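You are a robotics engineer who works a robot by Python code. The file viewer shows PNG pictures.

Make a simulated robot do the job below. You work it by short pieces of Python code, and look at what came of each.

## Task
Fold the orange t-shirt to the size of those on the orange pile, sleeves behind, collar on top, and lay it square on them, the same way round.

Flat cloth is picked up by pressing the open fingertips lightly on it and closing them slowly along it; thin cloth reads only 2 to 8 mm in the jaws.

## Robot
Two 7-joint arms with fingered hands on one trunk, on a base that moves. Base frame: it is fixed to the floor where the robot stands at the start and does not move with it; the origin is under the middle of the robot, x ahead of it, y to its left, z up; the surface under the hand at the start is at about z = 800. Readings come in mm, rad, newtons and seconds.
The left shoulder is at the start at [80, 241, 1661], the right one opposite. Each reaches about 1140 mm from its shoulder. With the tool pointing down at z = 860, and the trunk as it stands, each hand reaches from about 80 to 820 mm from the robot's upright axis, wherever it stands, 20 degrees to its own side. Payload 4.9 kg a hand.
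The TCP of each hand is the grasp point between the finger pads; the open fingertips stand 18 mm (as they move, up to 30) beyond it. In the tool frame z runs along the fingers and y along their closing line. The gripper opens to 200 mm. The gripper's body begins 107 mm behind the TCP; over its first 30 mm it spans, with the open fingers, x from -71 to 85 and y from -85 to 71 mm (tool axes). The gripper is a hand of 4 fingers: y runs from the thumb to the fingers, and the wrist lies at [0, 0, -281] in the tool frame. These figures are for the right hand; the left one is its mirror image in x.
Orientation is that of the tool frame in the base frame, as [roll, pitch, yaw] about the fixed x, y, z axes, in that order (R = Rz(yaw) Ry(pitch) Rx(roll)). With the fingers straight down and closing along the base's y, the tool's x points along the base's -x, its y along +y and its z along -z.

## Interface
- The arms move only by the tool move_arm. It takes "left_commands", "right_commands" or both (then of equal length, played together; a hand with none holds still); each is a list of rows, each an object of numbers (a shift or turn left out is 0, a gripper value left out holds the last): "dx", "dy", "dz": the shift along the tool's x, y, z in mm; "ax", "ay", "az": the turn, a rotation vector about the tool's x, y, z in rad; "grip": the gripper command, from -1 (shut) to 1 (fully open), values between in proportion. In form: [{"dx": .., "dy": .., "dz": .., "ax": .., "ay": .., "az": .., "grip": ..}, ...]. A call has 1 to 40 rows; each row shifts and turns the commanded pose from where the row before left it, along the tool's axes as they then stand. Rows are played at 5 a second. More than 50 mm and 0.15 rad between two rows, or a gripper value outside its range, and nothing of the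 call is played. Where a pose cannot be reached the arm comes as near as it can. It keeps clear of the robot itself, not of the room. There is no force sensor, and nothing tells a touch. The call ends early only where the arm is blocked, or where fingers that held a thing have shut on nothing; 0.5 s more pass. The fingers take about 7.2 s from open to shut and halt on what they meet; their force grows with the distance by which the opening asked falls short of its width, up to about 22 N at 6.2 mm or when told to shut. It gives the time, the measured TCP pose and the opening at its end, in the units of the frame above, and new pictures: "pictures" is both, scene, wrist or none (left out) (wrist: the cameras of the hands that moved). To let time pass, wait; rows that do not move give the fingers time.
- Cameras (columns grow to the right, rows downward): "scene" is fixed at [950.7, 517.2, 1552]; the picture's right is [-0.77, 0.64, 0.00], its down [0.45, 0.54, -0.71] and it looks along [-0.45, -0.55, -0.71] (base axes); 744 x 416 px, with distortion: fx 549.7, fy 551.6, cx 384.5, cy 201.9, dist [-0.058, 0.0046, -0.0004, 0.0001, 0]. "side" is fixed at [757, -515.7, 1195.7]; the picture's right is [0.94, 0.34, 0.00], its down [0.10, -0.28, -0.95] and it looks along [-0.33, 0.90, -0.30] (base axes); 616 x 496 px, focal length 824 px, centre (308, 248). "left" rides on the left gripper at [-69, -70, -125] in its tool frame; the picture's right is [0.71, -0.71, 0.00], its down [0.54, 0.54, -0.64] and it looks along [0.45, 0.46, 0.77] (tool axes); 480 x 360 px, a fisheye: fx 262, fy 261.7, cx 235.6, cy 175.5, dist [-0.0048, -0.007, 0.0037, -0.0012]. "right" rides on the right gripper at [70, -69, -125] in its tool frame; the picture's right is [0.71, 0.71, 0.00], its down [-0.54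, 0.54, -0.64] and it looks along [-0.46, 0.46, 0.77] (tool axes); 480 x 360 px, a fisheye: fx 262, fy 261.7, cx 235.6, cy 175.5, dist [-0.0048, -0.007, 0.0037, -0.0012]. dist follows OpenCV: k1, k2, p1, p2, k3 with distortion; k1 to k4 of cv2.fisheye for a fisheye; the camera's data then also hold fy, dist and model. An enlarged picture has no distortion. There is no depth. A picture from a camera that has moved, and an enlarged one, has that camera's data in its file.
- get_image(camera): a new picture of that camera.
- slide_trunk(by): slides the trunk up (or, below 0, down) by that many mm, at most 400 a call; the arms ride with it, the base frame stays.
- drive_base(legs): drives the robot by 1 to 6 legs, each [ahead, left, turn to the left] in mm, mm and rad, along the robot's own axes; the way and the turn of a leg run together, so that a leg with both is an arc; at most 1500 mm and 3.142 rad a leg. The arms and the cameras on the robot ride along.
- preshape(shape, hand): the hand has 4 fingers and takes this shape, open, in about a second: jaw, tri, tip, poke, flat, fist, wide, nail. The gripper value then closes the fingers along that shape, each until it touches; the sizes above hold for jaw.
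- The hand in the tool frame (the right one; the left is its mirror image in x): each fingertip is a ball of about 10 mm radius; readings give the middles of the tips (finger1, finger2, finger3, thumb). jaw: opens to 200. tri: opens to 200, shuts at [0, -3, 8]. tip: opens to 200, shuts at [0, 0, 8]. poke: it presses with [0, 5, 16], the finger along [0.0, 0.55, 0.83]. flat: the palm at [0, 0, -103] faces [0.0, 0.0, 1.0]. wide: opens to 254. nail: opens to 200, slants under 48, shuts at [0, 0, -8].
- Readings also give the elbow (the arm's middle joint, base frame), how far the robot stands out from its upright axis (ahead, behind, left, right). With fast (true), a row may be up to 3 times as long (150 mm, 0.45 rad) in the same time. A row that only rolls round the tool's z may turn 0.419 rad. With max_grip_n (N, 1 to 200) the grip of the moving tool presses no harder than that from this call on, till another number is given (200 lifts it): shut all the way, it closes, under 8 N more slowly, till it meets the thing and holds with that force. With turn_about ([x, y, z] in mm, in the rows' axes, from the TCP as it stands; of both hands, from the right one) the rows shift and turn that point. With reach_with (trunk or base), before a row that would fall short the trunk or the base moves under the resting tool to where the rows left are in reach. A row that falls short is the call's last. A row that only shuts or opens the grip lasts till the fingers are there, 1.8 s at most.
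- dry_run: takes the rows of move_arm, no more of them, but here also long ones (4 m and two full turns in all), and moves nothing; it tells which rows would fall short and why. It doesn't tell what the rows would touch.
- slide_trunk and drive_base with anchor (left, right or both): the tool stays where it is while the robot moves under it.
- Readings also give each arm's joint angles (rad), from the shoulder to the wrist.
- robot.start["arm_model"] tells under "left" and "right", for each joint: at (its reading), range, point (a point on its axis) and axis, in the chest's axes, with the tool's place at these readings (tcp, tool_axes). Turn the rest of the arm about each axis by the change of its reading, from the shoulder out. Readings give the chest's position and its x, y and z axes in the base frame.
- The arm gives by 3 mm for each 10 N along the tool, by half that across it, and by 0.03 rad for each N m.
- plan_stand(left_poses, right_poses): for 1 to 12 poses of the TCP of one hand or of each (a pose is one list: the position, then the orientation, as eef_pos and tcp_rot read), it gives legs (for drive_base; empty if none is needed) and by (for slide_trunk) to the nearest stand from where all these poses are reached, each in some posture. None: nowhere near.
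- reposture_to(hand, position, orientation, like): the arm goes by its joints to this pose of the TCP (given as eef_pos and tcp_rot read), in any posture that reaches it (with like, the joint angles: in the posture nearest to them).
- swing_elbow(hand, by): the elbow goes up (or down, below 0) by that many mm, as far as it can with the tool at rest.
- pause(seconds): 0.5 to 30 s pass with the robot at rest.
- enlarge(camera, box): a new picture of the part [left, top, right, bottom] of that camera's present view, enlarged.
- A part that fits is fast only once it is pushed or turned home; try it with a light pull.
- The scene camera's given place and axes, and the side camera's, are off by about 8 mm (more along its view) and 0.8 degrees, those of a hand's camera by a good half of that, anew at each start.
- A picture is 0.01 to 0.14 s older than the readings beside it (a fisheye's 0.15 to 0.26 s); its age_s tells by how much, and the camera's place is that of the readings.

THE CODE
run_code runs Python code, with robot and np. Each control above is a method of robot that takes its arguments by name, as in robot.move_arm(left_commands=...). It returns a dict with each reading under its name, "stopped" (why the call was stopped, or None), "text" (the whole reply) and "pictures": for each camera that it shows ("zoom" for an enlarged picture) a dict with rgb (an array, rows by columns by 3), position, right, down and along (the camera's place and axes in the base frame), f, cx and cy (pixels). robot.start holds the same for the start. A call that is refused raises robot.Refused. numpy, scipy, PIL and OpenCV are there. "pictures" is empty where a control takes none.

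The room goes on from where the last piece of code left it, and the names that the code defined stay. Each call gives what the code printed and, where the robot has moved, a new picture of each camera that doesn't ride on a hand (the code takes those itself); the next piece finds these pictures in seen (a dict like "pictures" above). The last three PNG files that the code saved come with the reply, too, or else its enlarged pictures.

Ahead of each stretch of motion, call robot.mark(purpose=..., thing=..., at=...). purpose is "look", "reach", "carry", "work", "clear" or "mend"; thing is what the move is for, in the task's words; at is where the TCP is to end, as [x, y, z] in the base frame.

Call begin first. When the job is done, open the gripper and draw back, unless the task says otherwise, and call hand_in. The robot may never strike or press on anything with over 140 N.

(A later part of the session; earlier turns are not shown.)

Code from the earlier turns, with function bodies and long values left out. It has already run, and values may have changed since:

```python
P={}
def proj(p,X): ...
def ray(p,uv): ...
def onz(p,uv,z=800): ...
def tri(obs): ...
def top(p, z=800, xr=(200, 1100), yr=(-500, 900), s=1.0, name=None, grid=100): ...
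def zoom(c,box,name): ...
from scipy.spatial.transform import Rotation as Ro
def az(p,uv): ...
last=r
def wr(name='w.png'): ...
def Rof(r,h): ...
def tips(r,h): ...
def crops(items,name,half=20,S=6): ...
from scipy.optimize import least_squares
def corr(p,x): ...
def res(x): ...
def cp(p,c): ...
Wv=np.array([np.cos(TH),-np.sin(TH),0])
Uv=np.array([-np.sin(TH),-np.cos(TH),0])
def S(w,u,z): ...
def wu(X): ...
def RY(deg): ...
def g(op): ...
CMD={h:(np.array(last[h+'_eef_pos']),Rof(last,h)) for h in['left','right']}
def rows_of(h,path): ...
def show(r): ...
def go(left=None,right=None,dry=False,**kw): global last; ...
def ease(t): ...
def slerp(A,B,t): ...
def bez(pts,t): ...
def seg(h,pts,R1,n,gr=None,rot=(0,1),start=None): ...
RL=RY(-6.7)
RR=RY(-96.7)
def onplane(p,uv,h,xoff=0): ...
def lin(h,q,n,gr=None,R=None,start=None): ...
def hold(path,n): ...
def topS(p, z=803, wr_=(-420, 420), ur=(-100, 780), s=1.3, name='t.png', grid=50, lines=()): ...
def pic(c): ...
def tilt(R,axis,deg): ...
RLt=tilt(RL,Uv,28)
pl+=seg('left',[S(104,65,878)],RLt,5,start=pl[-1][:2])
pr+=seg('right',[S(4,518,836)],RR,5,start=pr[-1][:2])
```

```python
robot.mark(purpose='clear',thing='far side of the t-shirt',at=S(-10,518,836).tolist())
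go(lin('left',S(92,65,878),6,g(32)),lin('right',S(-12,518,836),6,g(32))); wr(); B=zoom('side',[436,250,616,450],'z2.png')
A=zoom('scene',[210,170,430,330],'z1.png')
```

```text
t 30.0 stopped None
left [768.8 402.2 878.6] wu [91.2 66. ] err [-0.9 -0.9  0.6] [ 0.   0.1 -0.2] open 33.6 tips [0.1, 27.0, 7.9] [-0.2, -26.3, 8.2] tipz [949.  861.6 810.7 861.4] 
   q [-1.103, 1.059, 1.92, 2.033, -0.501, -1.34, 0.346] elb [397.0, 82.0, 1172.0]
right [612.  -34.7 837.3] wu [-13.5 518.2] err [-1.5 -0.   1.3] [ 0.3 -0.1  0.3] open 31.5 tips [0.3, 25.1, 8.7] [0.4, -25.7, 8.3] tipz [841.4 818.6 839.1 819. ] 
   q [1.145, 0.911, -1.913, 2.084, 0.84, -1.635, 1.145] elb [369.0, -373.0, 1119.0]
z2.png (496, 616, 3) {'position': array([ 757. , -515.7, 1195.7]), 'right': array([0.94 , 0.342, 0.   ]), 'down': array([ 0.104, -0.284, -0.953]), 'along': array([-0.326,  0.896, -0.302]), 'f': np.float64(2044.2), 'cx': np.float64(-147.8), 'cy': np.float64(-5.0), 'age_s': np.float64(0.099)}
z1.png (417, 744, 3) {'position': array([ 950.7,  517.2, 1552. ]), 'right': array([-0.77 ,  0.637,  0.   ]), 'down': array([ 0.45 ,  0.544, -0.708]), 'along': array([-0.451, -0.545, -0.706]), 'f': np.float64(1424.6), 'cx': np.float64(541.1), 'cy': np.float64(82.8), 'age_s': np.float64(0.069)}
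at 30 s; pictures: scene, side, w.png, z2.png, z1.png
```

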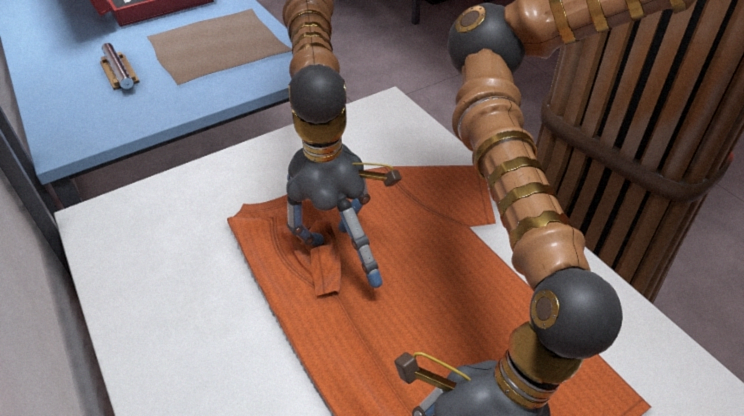

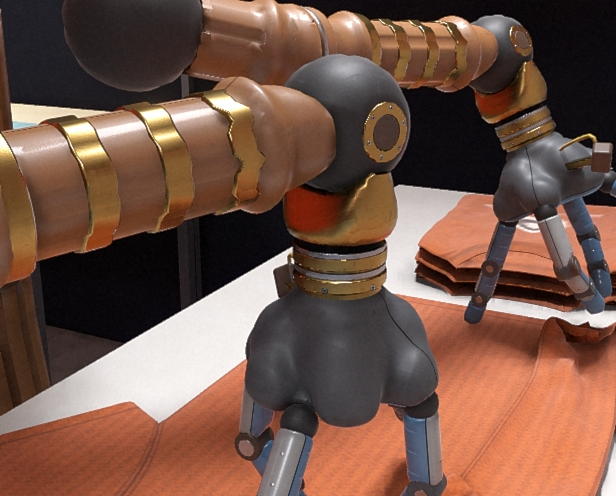

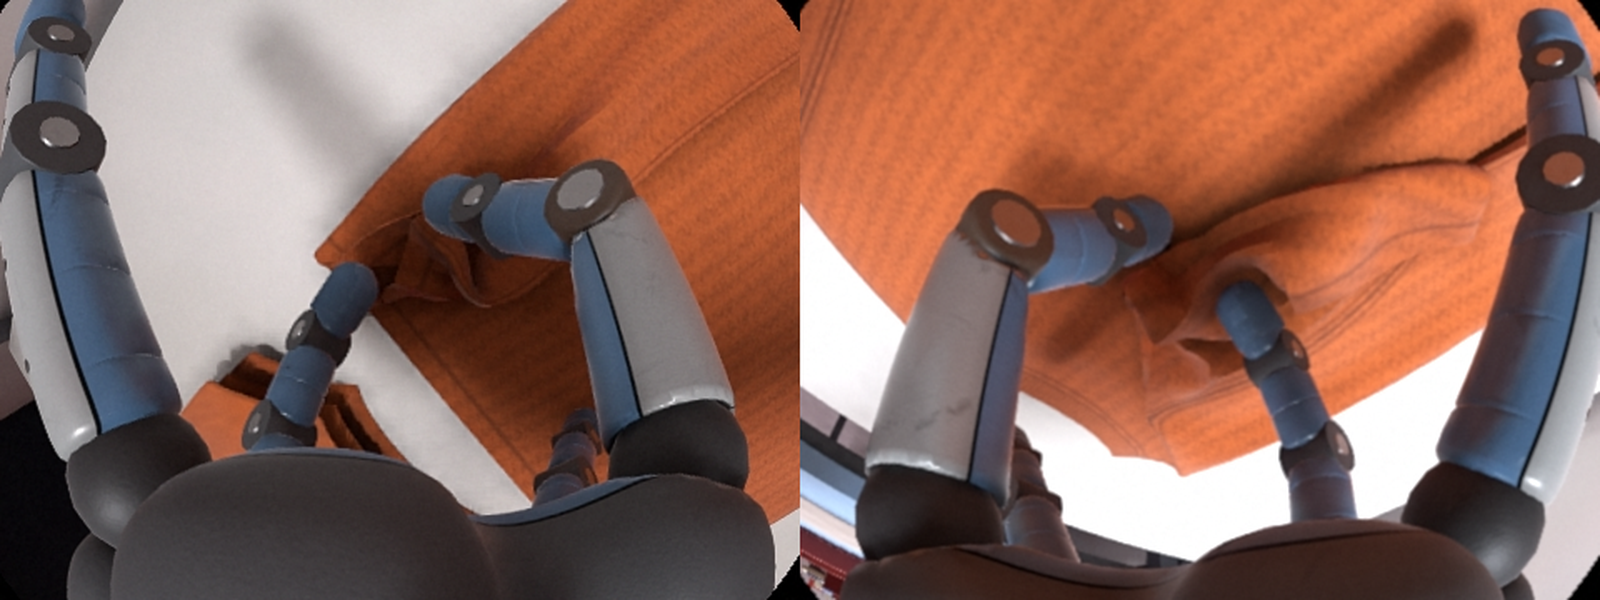

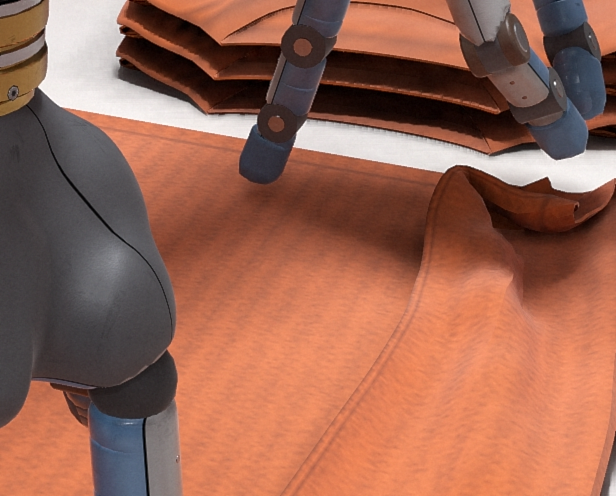

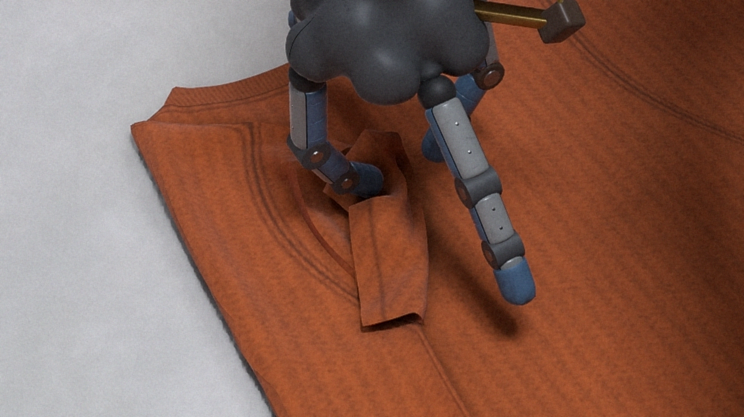

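```python
A=zoom('left',[170,90,370,240],'z1.png')
B2=zoom('right',[170,70,430,290],'z2.png')
topS(cp(A,'left'),z=815,wr_=(-20,180),ur=(-40,160),s=4,name='t1.png',grid=20,lines=(141,));
```

```text
z1.png (480, 480, 3) {'position': array([ 762.7,  332.9, 1021.3]), 'right': array([-0.706, -0.626, -0.332]), 'down': array([-0.708,  0.632,  0.315]), 'along': array([ 0.012,  0.457, -0.889]), 'f': np.float64(561.2), 'cx': np.float64(149.1), 'cy': np.float64(267.2), 'age_s': np.float64(0.236)}
z2.png (480, 480, 3) {'position': array([549.8,  41.1, 963.3]), 'right': array([0.783, 0.622, 0.006]), 'down': array([ 0.475, -0.603,  0.641]), 'along': array([ 0.403, -0.499, -0.768]), 'f': np.float64(372.3), 'cx': np.float64(102.0), 'cy': np.float64(229.5), 'age_s': np.float64(0.191)}
at 30 s; pictures: z1.png, z2.png, t1.png
```

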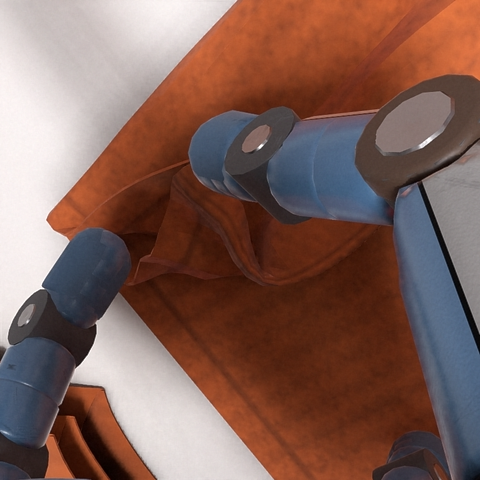

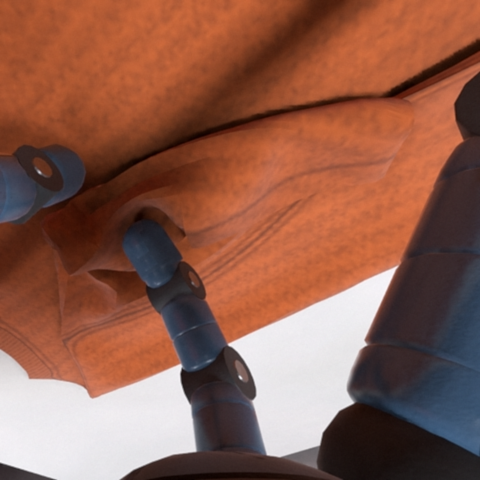

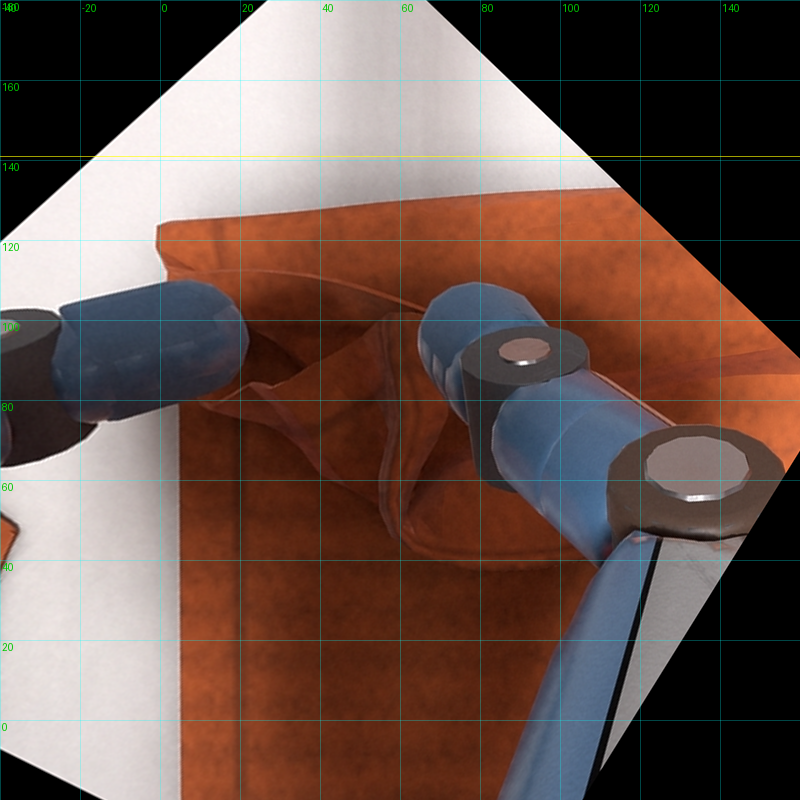

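```python
robot.mark(purpose='work',thing='smooth out the far cuff and hem corner of the t-shirt',at=S(-110,500,828).tolist())
pl=seg('left',[S(104,60,880),S(104,58,829)],RL,7,g(12),rot=(0,0.7))
pl+=seg('left',[S(70,35,826),S(18,8,826)],RL,9,g(12),start=pl[-1][:2])
pr=seg('right',[S(-12,516,829)],RR,3)
pr+=seg('right',[S(-60,500,828),S(-112,497,828)],RR,13,start=pr[-1][:2])
go(pl,pr); wr(); B=zoom('side',[436,250,616,450],'z2.png')
A=zoom('scene',[210,170,430,330],'z1.png')
```

```text
t 33.7 stopped None
left [701.9 467.3 827.2] wu [17.2  9.2] err [-0.9 -1.1  1.2] [ 0.3 -0.3 -0.1] open 11.2 tips [-0.3, 15.2, 8.9] [-0.2, -14.8, 7.7] tipz [829.1 808.4 829.5 809.4] 
   q [-0.902, 1.033, 1.829, 1.833, -0.981, -1.484, 0.424] elb [456.0, 134.0, 1165.0]
right [514.8  -1.8 829.2] wu [-113.9  496.9] err [-1.9  0.3  1.2] [ 0.3 -0.1  0.2] open 31.5 tips [0.4, 26.3, 7.6] [0.4, -25.7, 8.3] tipz [833.3 811.6 829.4 810.9] 
   q [1.237, 0.878, -2.124, 2.269, 0.714, -1.667, 1.304] elb [332.0, -376.0, 1101.0]
z2.png (496, 616, 3) {'position': array([ 757. , -515.7, 1195.7]), 'right': array([0.94 , 0.342, 0.   ]), 'down': array([ 0.104, -0.284, -0.953]), 'along': array([-0.326,  0.896, -0.302]), 'f': np.float64(2044.2), 'cx': np.float64(-147.8), 'cy': np.float64(-5.0), 'age_s': np.float64(0.052)}
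z1.png (417, 744, 3) {'position': array([ 950.7,  517.2, 1552. ]), 'right': array([-0.77 ,  0.637,  0.   ]), 'down': array([ 0.45 ,  0.544, -0.708]), 'along': array([-0.451, -0.545, -0.706]), 'f': np.float64(1424.6), 'cx': np.float64(541.1), 'cy': np.float64(82.8), 'age_s': np.float64(0.089)}
at 34 s; pictures: scene, side, w.png, z2.png, z1.png
```

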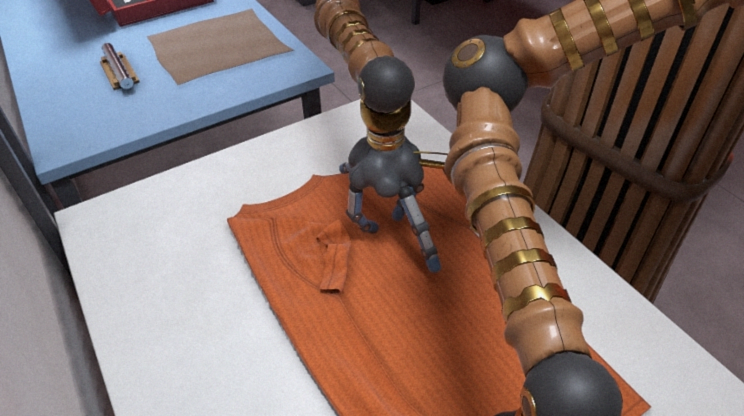

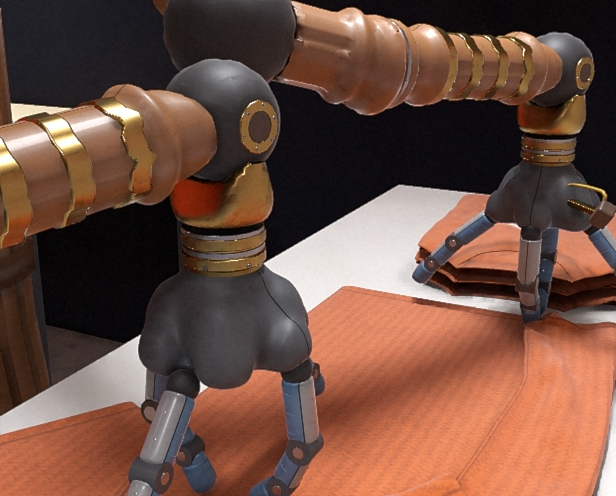

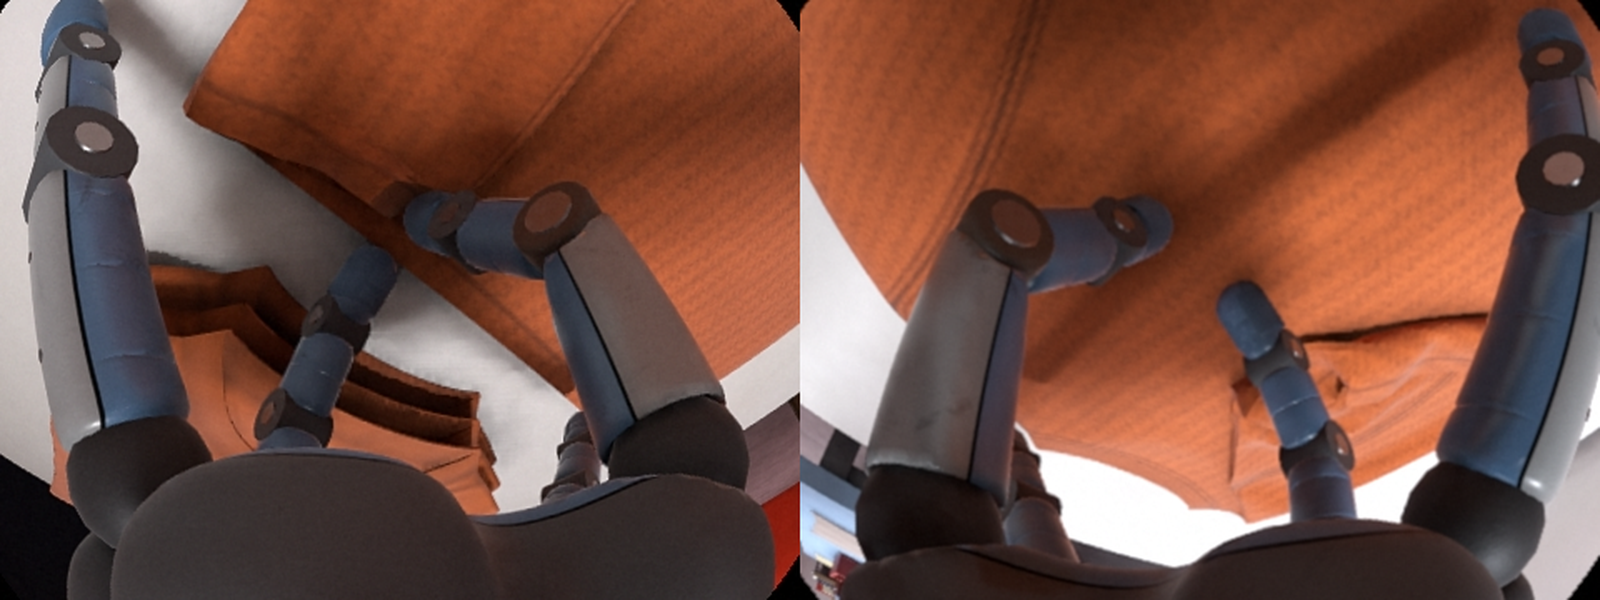

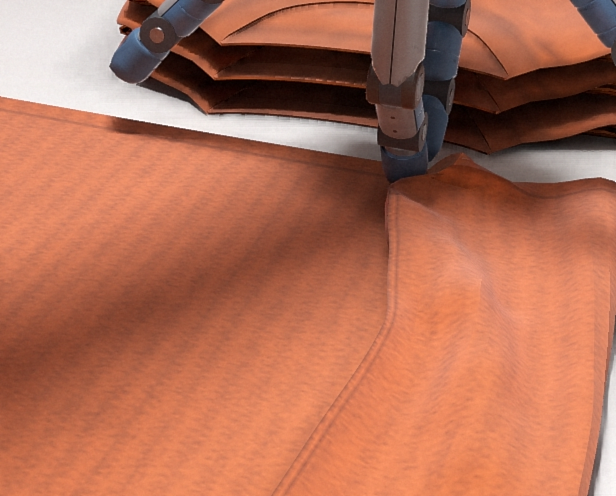

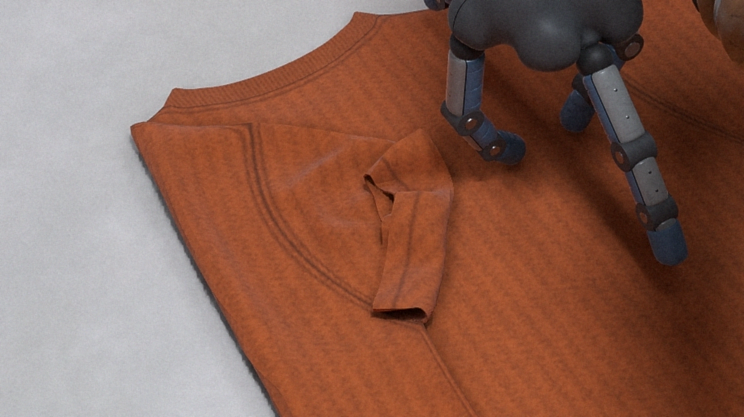

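```python
topS(pic('scene'),lines=(137,-136))
pl=seg('left',[S(10,20,880),S(-231,40,900),S(-231,36,835)],RL,10,g(40))
pr=seg('right',[S(-120,500,880),S(-345,527,900),S(-345,527,835)],RR,10,g(40))
go(pl,pr,dry=True)
RRt=tilt(RR,Uv,-35); RLn=tilt(RL,Uv,-28)
def pose(p,R): return list(p)+list(Ro.from_matrix(R).as_euler('xyz'))
print(robot.plan_stand(left_poses=[pose(S(-231,36,818),RL),pose(S(-110,55,878),RLn)],right_poses=[pose(S(-345,527,818),RR),pose(S(-130,527,990),RR),pose(S(48,527,840),RRt)])['text'])
```

```text
right hand would fall short: row 6, 7, 8, 9, 10 (row 6: joint 4 at its end (1 is at the shoulder); short by 49.0 mm and 0.0 rad; the last pose is in reach with the trunk moved by 50.0 mm; with reach_with the robot looks for a place from which the rows are in reach)
left fingertips at the last pose, as now bent (base frame): [[593.0, 452.0, 846.0], [453.0, 484.0, 827.0], [306.0, 486.0, 848.0], [450.0, 454.0, 827.0]]
right fingertips at the last pose, as now bent (base frame): [[297.0, 139.0, 849.0], [306.0, -8.0, 828.0], [263.0, -148.0, 847.0], [254.0, -2.0, 828.0]]
legs: [[75.0, 0.0, 0.0]]
by: 100.0
at 34 s; pictures: scene, side, t.png
```

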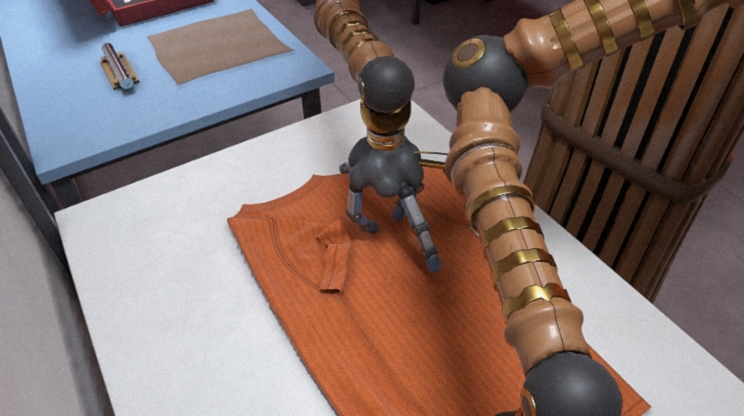

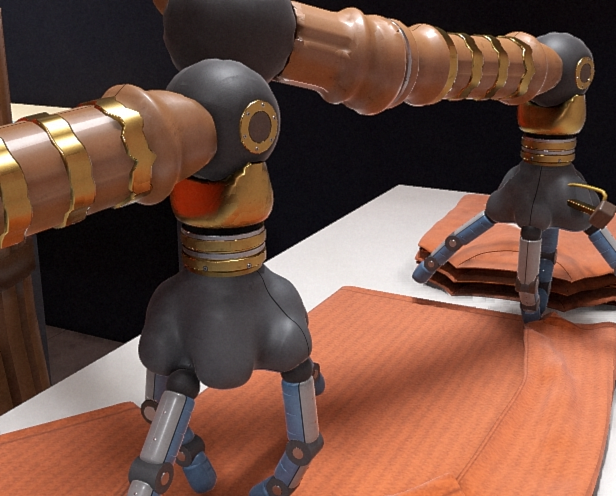

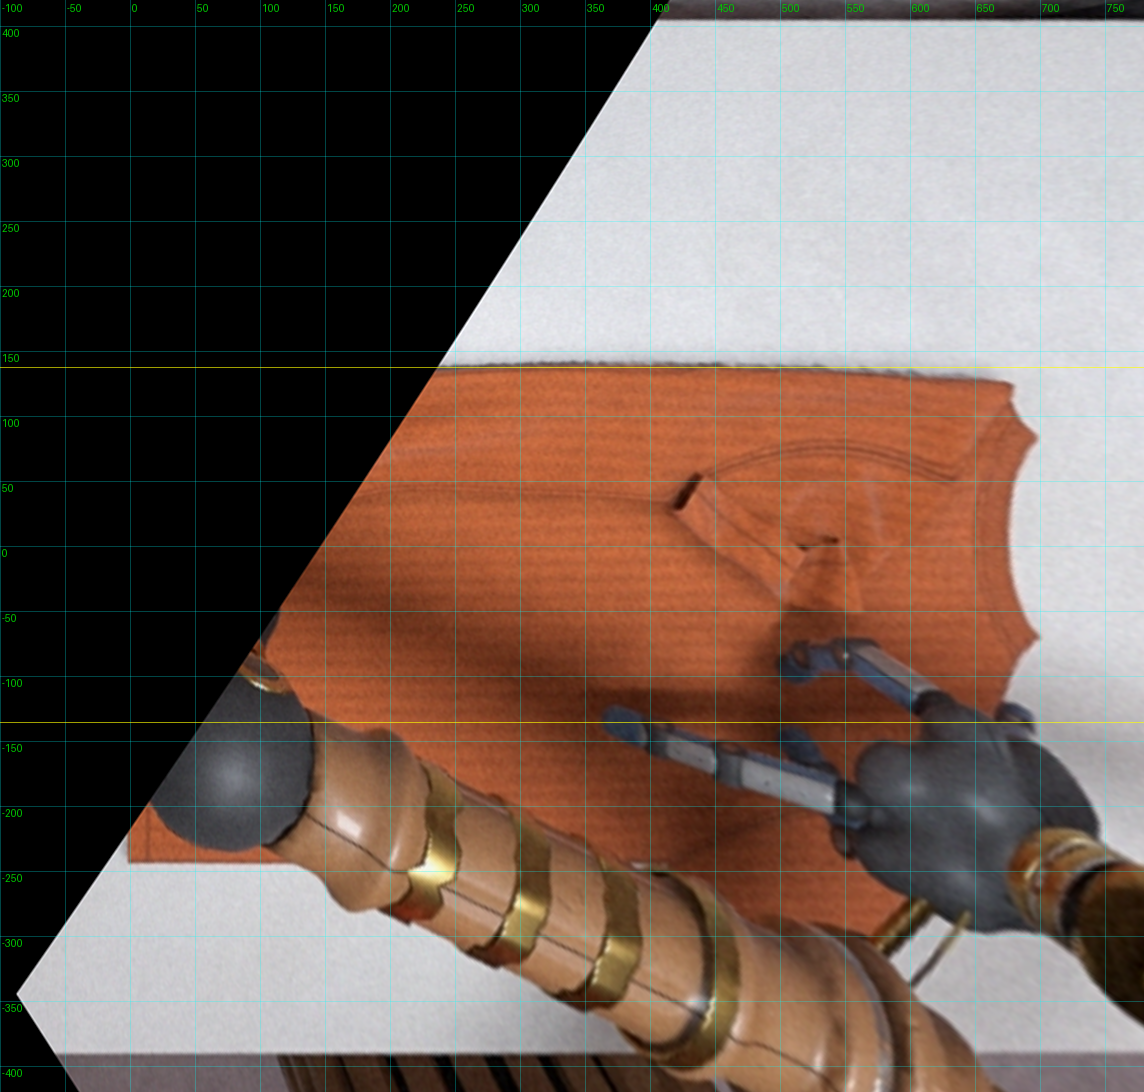

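```python
AM=robot.start['arm_model']
def fk(h,q):
    m=AM[h]; R=np.eye(3); t=np.zeros(3); pts=[]
    for i in range(7):
        a=np.array(m['axis'][i]); a=a/np.linalg.norm(a); p=np.array(m['point'][i]); pts.append(R@p+t)
        Ri=Ro.from_rotvec(a*(q[i]-m['at'][i])).as_matrix(); t=R@(p-Ri@p)+t; R=R@Ri
    return R@np.array(m['tcp'])+t, R@np.array(m['tool_axes']).T, np.array(pts)
for h in['left','right']:
    p,R,pts=fk(h,last[h+'_joint angles']); Cx=np.array(last['chest axes']).T
    print(h,(Cx@p+last['chest position']).round(1),last[h+'_eef_pos'],np.degrees(Ro.from_matrix(Cx@R@Rof(last,h).T).magnitude()))
for q4 in[2.566,2.4,2.2,1.0,0.6,0.3,0.035]:
    q=list(AM['right']['at']); q[3]=q4; pts=fk('right',q)[2]; print(q4,np.linalg.norm(pts[5]-pts[1]).round())
def ik(h,p,R,q0,base,cz):
    B=Ro.from_euler('z',base[2]).as_matrix(); c=np.array([base[0],base[1],cz])+B@[6,0,0]
    pc=B.T@(np.asarray(p)-c); Rc=B.T@R; rg=np.array(AM[h]['range']); q0=np.clip(q0,rg[:,0]+1e-3,rg[:,1]-1e-3)
    def f(q):
        a,A,_=fk(h,q); return np.r_[a-pc,300*Ro.from_matrix(A@Rc.T).as_rotvec(),1.0*(q-q0),12*np.maximum(0,.35-np.minimum(q-rg[:,0],rg[:,1]-q))]
    s=least_squares(f,q0,bounds=(rg[:,0],rg[:,1])); q=s.x
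    return q,np.linalg.norm(s.fun[:6]),np.minimum(q-rg[:,0],rg[:,1]-q),fk(h,q)[2]@B.T+c
def check(h,poses,base,cz,q=None,verbose=False):
    q=np.array(q if q is not None else last[h+'_joint angles']); worst=(9,0,0); E=0; out=[]
    for i,po in enumerate(poses):
        q,e,m,pts=ik(h,po[0],po[1],q,base,cz); E=max(E,e); out.append((q,pts))
        if m.min()<worst[0]: worst=(round(m.min(),2),int(m.argmin())+1,i)
        if verbose: print(i,q.round(2),round(e,1),pts[3].round())
    return round(E,1),worst,out
Rp=[(S(-345,527,818),RR),(S(-290,527,900),RR),(S(-140,527,990),RR),(S(-20,527,940),tilt(RR,Uv,-25)),(S(48,527,845),RRt)]
Lp=[(S(-231,36,818),RL),(S(-150,55,885),RL),(S(-110,55,878),RLn)]
for bx in[112,50]:
  for cz in[1403,1480,1540,1600]:
    print(bx,cz,check('right',Rp,(bx,166,0),cz)[:2],check('left',Lp,(bx,166,0),cz)[:2])
```

```text
left [697.  467.5 830. ] [701.9, 467.3, 827.2] 0.16751641649233376
right [510.2  -1.9 830.9] [514.8, -1.8, 829.2] 0.2693131382116496
2.566 325.0
2.4 390.0
2.2 465.0
1.0 795.0
0.6 846.0
0.3 863.0
0.035 861.0
112 1403 (np.float64(44.4), (np.float64(0.0), 3, 0)) (np.float64(0.1), (np.float64(0.21), 4, 0))
112 1480 (np.float64(67.1), (np.float64(0.0), 3, 0)) (np.float64(0.1), (np.float64(0.15), 3, 0))
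112 1540 (np.float64(82.3), (np.float64(0.0), 3, 0)) (np.float64(0.1), (np.float64(0.1), 3, 0))
112 1600 (np.float64(93.4), (np.float64(0.0), 3, 0)) (np.float64(0.1), (np.float64(0.07), 3, 0))
50 1403 (np.float64(11.9), (np.float64(0.0), 3, 0)) (np.float64(0.0), (np.float64(0.32), 4, 0))
50 1480 (np.float64(29.0), (np.float64(0.0), 3, 0)) (np.float64(0.0), (np.float64(0.31), 3, 0))
50 1540 (np.float64(43.6), (np.float64(0.0), 3, 0)) (np.float64(0.1), (np.float64(0.26), 3, 0))
50 1600 (np.float64(54.2), (np.float64(0.0), 3, 0)) (np.float64(0.1), (np.float64(0.23), 3, 0))
at 34 s; pictures: none, as the robot has not moved
```

```python
for bx,by,cz in[(10,166,1403),(-20,166,1403),(-40,166,1403),(-20,100,1403),(-20,230,1403),(-20,166,1450),(0,166,1360)]:
    print(bx,by,cz,check('right',Rp,(bx,by,0),cz)[:2],check('left',Lp,(bx,by,0),cz)[:2])
check('right',Rp,(-20,166,0),1403,verbose=True);
```

```text
10 166 1403 (np.float64(0.2), (np.float64(0.04), 4, 1)) (np.float64(0.0), (np.float64(0.35), 6, 2))
-20 166 1403 (np.float64(0.2), (np.float64(0.09), 4, 1)) (np.float64(0.0), (np.float64(0.35), 6, 2))
-40 166 1403 (np.float64(0.1), (np.float64(0.13), 4, 1)) (np.float64(0.0), (np.float64(0.35), 6, 2))
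-20 100 1403 (np.float64(0.1), (np.float64(0.14), 4, 1)) (np.float64(0.0), (np.float64(0.35), 6, 2))
-20 230 1403 (np.float64(0.2), (np.float64(0.08), 4, 1)) (np.float64(0.0), (np.float64(0.35), 6, 2))
-20 166 1450 (np.float64(0.2), (np.float64(0.1), 3, 0)) (np.float64(0.0), (np.float64(0.35), 6, 2))
0 166 1360 (np.float64(3.8), (np.float64(0.0), 4, 1)) (np.float64(0.0), (np.float64(0.35), 6, 2))
0 [ 1.28  0.99 -2.4   2.42  0.6  -1.57  1.52] 0.2 [ 190. -408. 1132.]
1 [ 1.17  1.07 -2.13  2.47  0.85 -1.66  1.53] 0.1 [ 240. -414. 1172.]
2 [ 1.01  1.23 -1.74  2.24  1.21 -1.66  1.37] 0.0 [ 318. -408. 1249.]
3 [ 0.7   1.3  -1.73  1.46  1.66 -1.66  0.91] 0.0 [ 413. -320. 1278.]
4 [ 0.32  1.25 -1.91  0.66  1.91 -1.67  0.45] 0.0 [ 471. -170. 1252.]
at 34 s; pictures: none, as the robot has not moved
```

```python
robot.mark(purpose='reach',thing='near sleeve and near hem corner of the t-shirt',at=S(-345,527,818).tolist())
go(seg('left',[S(12,12,880)],RL,4,g(40)),seg('right',[S(-118,497,880)],RR,4,g(40)))
def sync(r):
    global last
    last=r
    for h in['left','right']: CMD[h]=(np.array(r[h+'_eef_pos']),Rof(r,h))
def drive(legs,**kw):
    global last
    old=last; r=robot.drive_base(legs=legs,**kw); print('base',r['robot x, y, heading'],r['stopped'])
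    for h in['left','right']:
        dR=Rof(r,h)@Rof(old,h).T
        CMD[h]=(CMD[h][0]+np.array(r[h+'_eef_pos'])-np.array(old[h+'_eef_pos']),dR@CMD[h][1])
    last=r; show(r); return r
drive([[-132,-30,0]])
pl=seg('left',[S(-231,36,880),S(-231,36,845)],RL,7); pr=seg('right',[S(-343,525,880),S(-343,525,845)],RR,7)
go(pl,pr,dry=True); go(pl,pr); wr(); topS(pic('scene'),lines=(137,-136))
topS(cp(P['right'],'right'),z=803,wr_=(-420,-200),ur=(380,680),s=3,name='t1.png');
```

```text
t 34.9 stopped None
left [694.8 464.1 881.1] wu [10.5 13.2] err [-1.6 -1.   1.1] [ 0.3 -0.3  0. ] open 39.9 tips [0.2, 31.1, 8.7] [0.1, -29.9, 8.1] tipz [882.9 862.6 883.4 862.8] 
   q [-0.922, 1.079, 1.775, 1.932, -1.037, -1.564, 0.389] elb [458.0, 120.0, 1184.0]
right [508.9  -1.3 881.1] wu [-119.8  497.1] err [-1.8  0.1  1.1] [ 0.3 -0.1  0.2] open 38.8 tips [-0.6, 29.9, 8.5] [-1.0, -31.6, 8.2] tipz [885.2 862.6 881.3 862.8] 
   q [1.201, 0.92, -2.044, 2.368, 0.799, -1.749, 1.37] elb [349.0, -383.0, 1117.0]
base [-24.4, 135.2, 0.001] None
t 36.8 stopped None
left [562.8 433.9 880.9] wu [-117.1   58.6] err [-1.6 -1.   1.1] [ 0.3 -0.3  0. ] open 39.9 tips [-0.4, 29.8, 8.1] [0.1, -29.9, 8.1] tipz [882.4 862.8 883.5 862.8] 
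   q [-0.915, 1.08, 1.773, 1.927, -1.038, -1.567, 0.389] elb [327.0, 92.0, 1185.0]
right [376.1 -31.5 881.1] wu [-248.2  542.6] err [-1.8  0.1  1.1] [ 0.3 -0.1  0.2] open 39.2 tips [-0.6, 29.9, 8.5] [-1.0, -31.6, 8.2] tipz [885.2 862.6 881.3 862.8] 
   q [1.203, 0.92, -2.044, 2.368, 0.799, -1.747, 1.368] elb [216.0, -413.0, 1117.0]
every row is in reach
left fingertips at the last pose, as now bent (base frame): [[594.0, 452.0, 857.0], [454.0, 498.0, 837.0], [306.0, 485.0, 858.0], [448.0, 439.0, 837.0]]
right fingertips at the last pose, as now bent (base frame): [[299.0, 141.0, 859.0], [312.0, -7.0, 836.0], [266.0, -147.0, 856.0], [253.0, 0.0, 837.0]]
t 40.0 stopped None
left [451.3 468.6 844.8] wu [-231.9   37.1] err [-1.  -1.  -0.2] [ 0.5 -0.3 -0.1] open 39.9 tips [-0.4, 29.8, 8.1] [0.1, -29.9, 8.1] tipz [846.7 827.  847.  826.4] 
   q [-0.902, 1.201, 2.068, 2.142, -0.976, -1.382, 0.059] elb [340.0, 78.0, 1223.0]
right [282.5  -2.8 845.6] wu [-344.5  525. ] err [-1.5  0.2  0.6] [ 0.3 -0.1  0.2] open 39.2 tips [-0.6, 29.9, 8.5] [-1.0, -31.6, 8.2] tipz [849.7 827.1 845.8 827.3] 
   q [1.25, 0.885, -2.334, 2.457, 0.599, -1.721, 1.525] elb [190.0, -407.0, 1098.0]
at 40 s; pictures: scene, side, w.png, t.png, t1.png
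```

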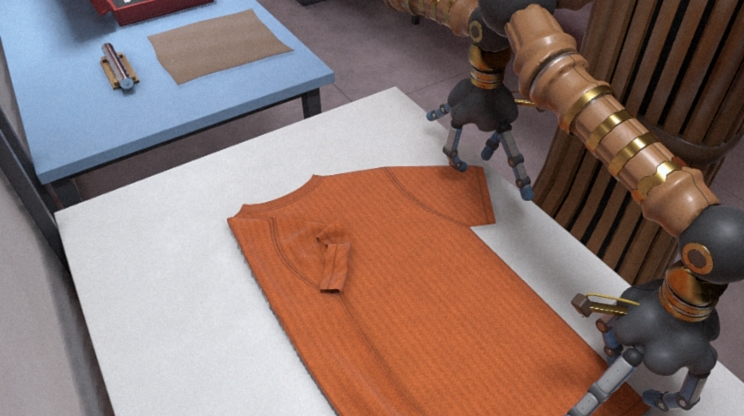

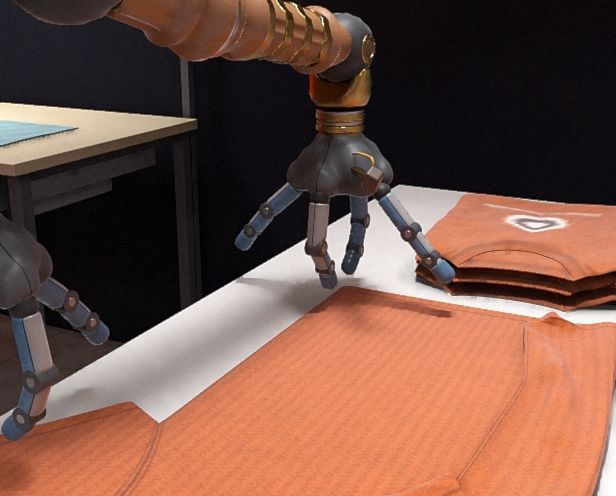

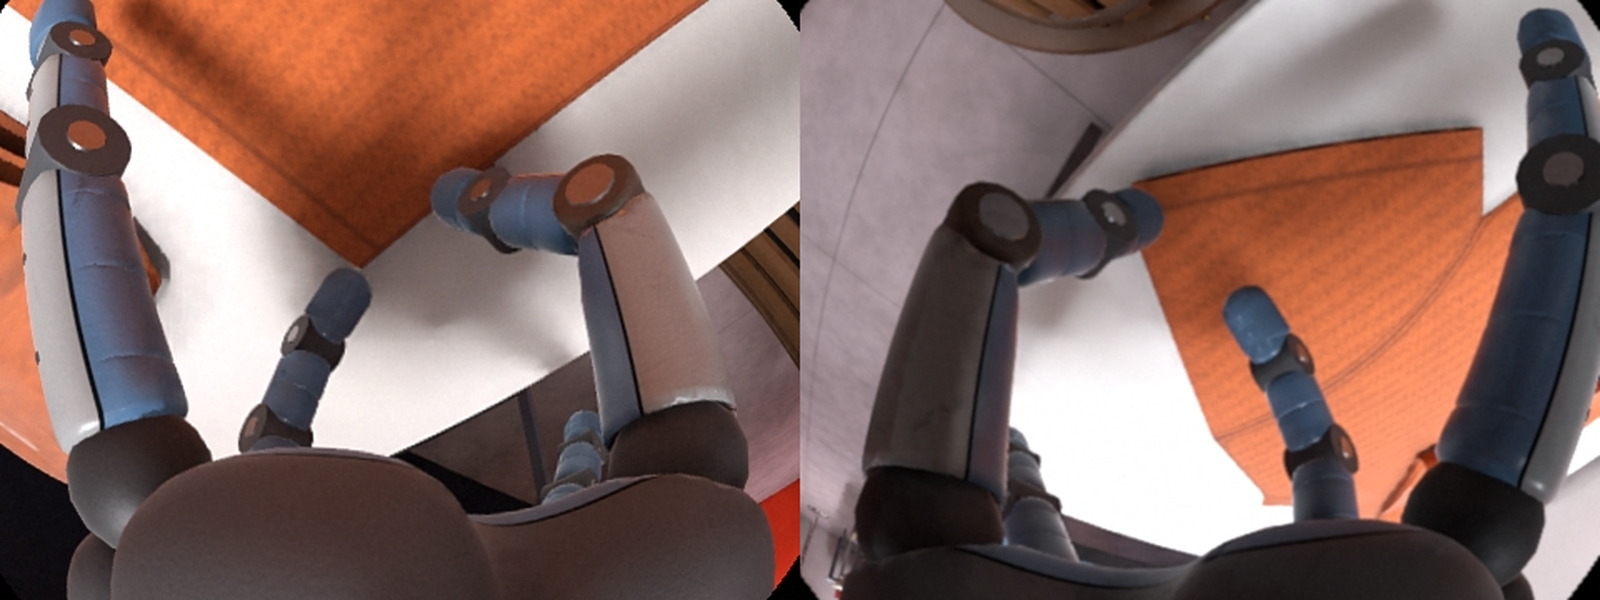

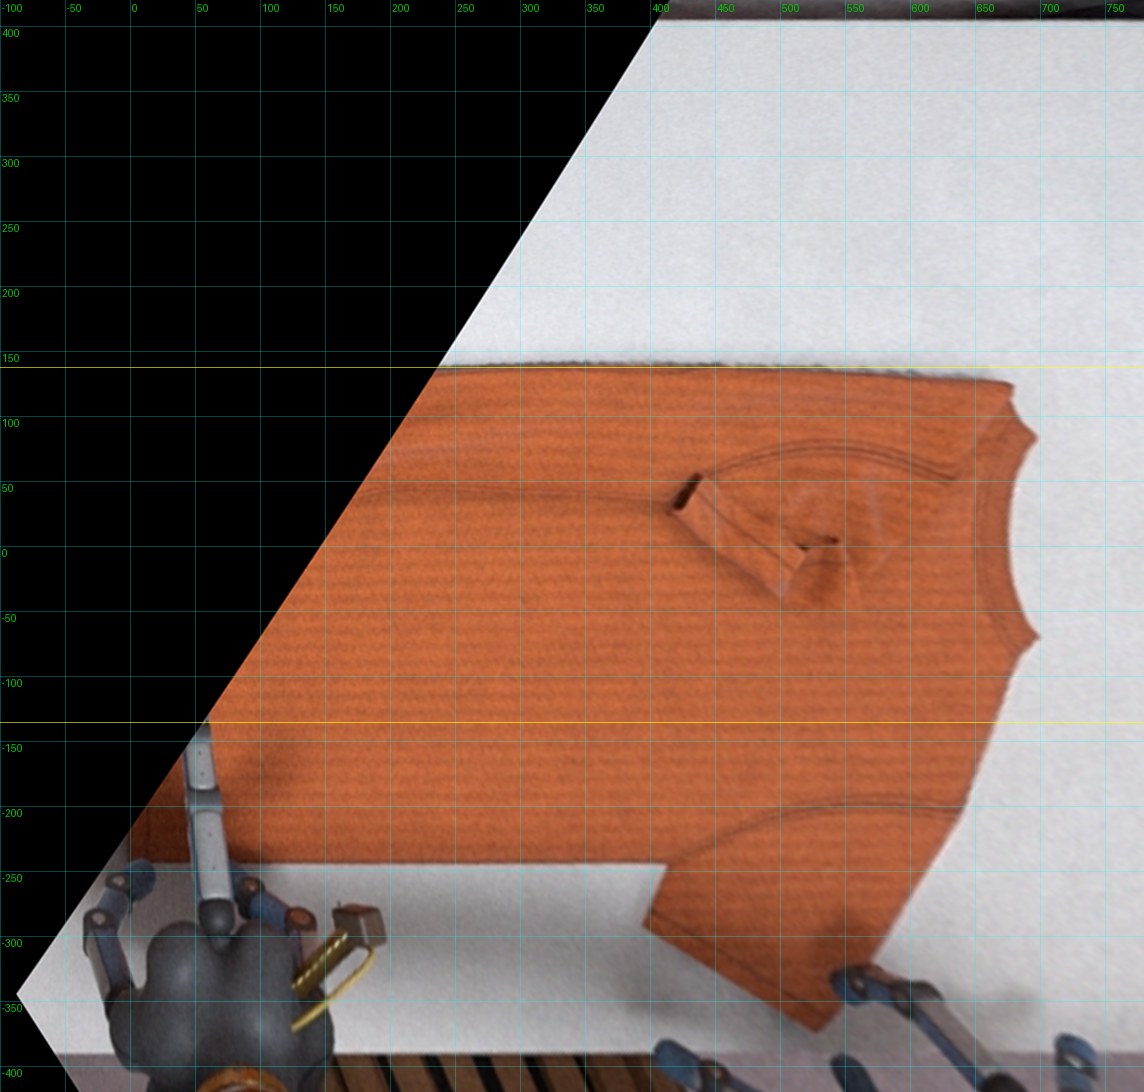

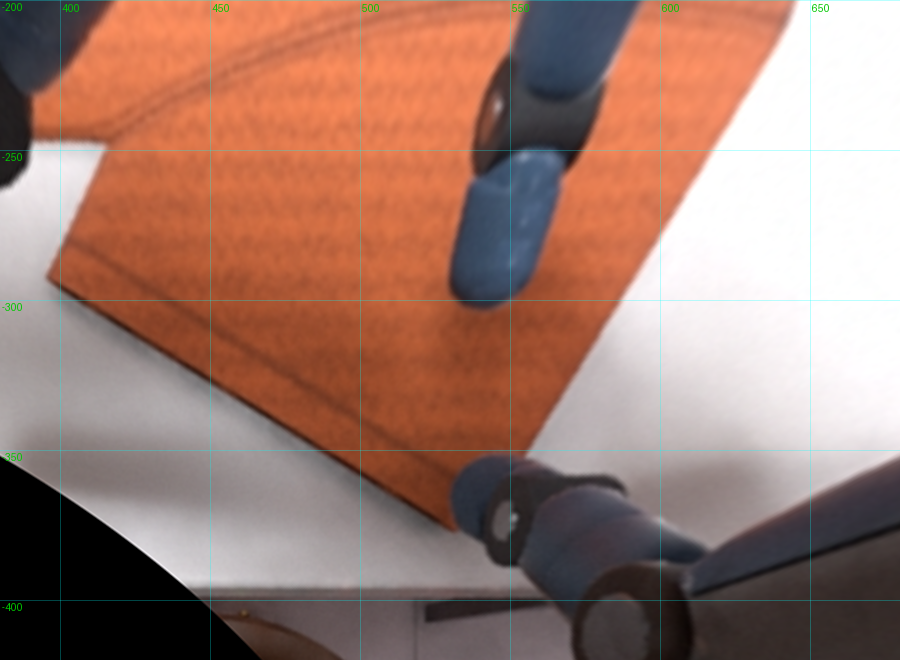

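```python
go(seg('left',[S(-231,36,818.5)],RL,4),seg('right',[S(-333,527,818.5)],RR,4))
robot.mark(purpose='work',thing='pinch the near sleeve and near hem corner of the t-shirt',at=S(-313,527,818).tolist())
go(hold(lin('left',S(-231,53,818.5),7,-1),2),hold(lin('right',S(-313,527,818.5),7,-1),2)); wr()
```

```text
t 41.3 stopped None
left [451.1 468.6 821. ] wu [-232.1   37.1] err [-1.2 -1.   2.5] [ 0.4 -0.4  0. ] open 40.6 tips [-0.4, 29.8, 8.1] [-0.3, -28.8, 7.9] tipz [823.2 803.1 822.9 802.9] 
   q [-0.899, 1.173, 2.1, 2.101, -0.941, -1.356, 0.072] elb [337.0, 83.0, 1211.0]
right [291.7  -6.4 820.6] wu [-334.9  527.5] err [-2.  -0.3  2.1] [ 0.4 -0.1  0.2] open 39.5 tips [-0.4, 29.2, 8.5] [0.1, -28.4, 8.4] tipz [825.  802.1 820.5 802.2] 
   q [1.257, 0.89, -2.351, 2.395, 0.586, -1.656, 1.492] elb [188.0, -409.0, 1099.0]
t 43.6 stopped None
left [449.6 452.3 822. ] wu [-231.6   53.5] err [-0.7 -0.4  3.5] [ 0.7 -0.5 -0.1] open 0.0 tips [1.4, 11.2, 9.2] [0.4, -9.3, 9.0] tipz [817.5 802.9 818.  802.9] 
   q [-0.939, 1.189, 2.114, 2.114, -0.942, -1.34, 0.096] elb [327.0, 70.0, 1217.0]
right [311.9  -8.1 822.7] wu [-314.7  526.8] err [-1.7  0.4  4.2] [ 0.4 -0.3  0.3] open 0.0 tips [0.8, 7.5, 11.3] [-0.4, -11.1, 9.0] tipz [822.5 801.4 816.4 803.7] 
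   q [1.241, 0.888, -2.297, 2.368, 0.618, -1.656, 1.463] elb [194.0, -407.0, 1100.0]
at 44 s; pictures: scene, side, w.png
```

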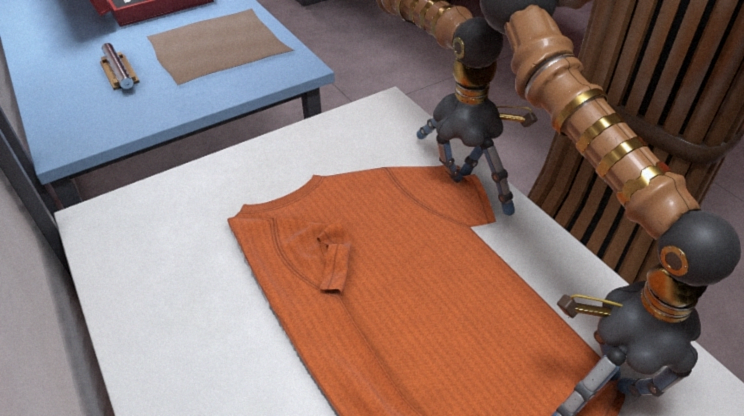

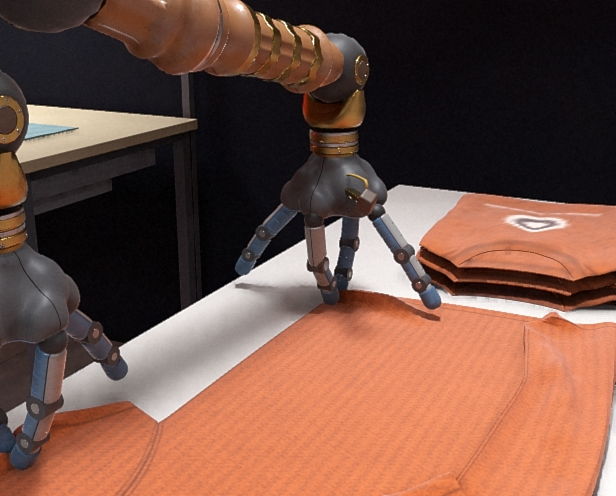

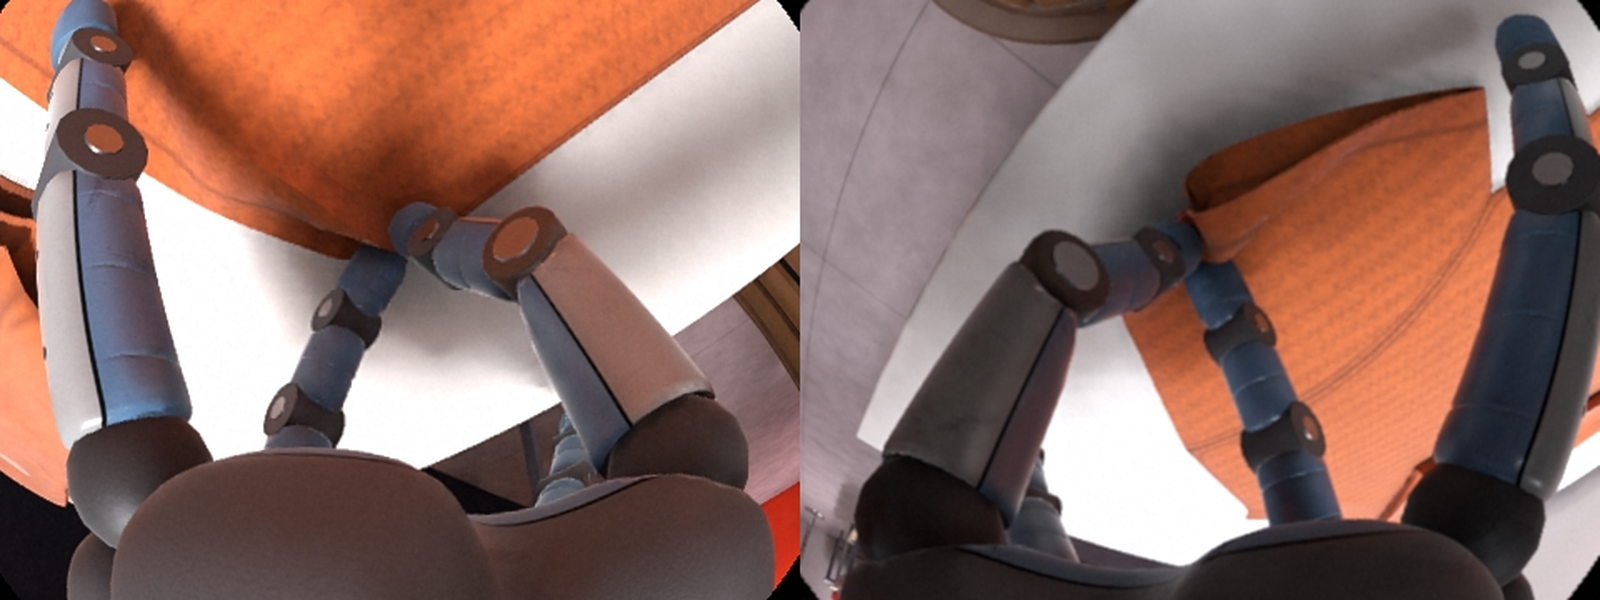

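```python
robot.mark(purpose='work',thing='fold the near side of the t-shirt onto its back',at=S(25,527,838).tolist())
pl=seg('left',[S(-215,53,860),S(-160,53,890),S(-112,53,878)],RLn,13,rot=(0.2,1))
pr=seg('right',[S(-290,527,880),S(-170,527,975),S(-70,527,915)],tilt(RR,Uv,-25),13,rot=(0.2,1))
for a,b in zip(pl,pr):
    idle=a[0]+a[1]@np.array([-122,0,5]); print(wu(a[0])[0],a[0][2].round(),round(idle[2]-10),wu(b[0])[0],b[0][2].round(),np.linalg.norm(a[0]-b[0]).round())
go(pl,pr,dry=True); go(pl,pr); wr(); topS(pic('scene'),lines=(137,-136))
topS(cp(P['left'],'left'),z=806,wr_=(-250,150),ur=(-80,300),s=2.5,name='t1.png',lines=(-136,));
```

```text
-230.2 821.0 806 -311.8 822.0 481.0
-227.5 826.0 811 -307.5 831.0 481.0
-222.5 835.0 819 -298.6 845.0 480.0
-214.7 844.0 827 -283.9 863.0 479.0
-204.1 855.0 832 -262.7 884.0 478.0
-190.8 864.0 834 -235.6 903.0 478.0
-175.8 872.0 834 -204.3 920.0 477.0
-160.2 877.0 831 -171.3 931.0 477.0
-145.1 880.0 826 -139.4 934.0 477.0
-131.7 881.0 820 -111.4 931.0 477.0
-121.2 880.0 813 -89.3 925.0 477.0
-114.4 879.0 808 -75.1 918.0 477.0
-112.0 878.0 806 -70.0 915.0 477.0
every row is in reach
left fingertips at the last pose, as now bent (base frame): [[684.0, 425.0, 819.0], [563.0, 449.0, 871.0], [451.0, 451.0, 945.0], [562.0, 429.0, 871.0]]
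right fingertips at the last pose, as now bent (base frame): [[571.0, 97.0, 921.0], [556.0, -37.0, 903.0], [539.0, -169.0, 917.0], [540.0, -35.0, 913.0]]
t 46.8 stopped None
left [567.5 438.3 879.4] wu [-112.9   53.6] err [-1.  -0.5  1.4] [ 0.  -0.5 -0.1] open 0.0 tips [1.4, 11.2, 9.2] [0.4, -9.3, 9.0] tipz [811.1 861.9 917.4 861.6] 
   q [-0.686, 1.236, 1.805, 1.484, -1.642, -1.59, 0.62] elb [407.0, 143.0, 1246.0]
right [553.5 -37.1 916. ] wu [-71.4 527.4] err [-1.4 -0.3  1. ] [ 0.5 -0.3  0.3] open 0.0 tips [0.8, 7.5, 11.3] [-0.4, -11.1, 9.0] tipz [901.7 892.6 899.  902.5] 
   q [0.756, 1.127, -1.641, 1.632, 1.492, -1.751, 1.038] elb [379.0, -351.0, 1208.0]
at 48 s; pictures: scene, side, w.png, t.png, t1.png
```

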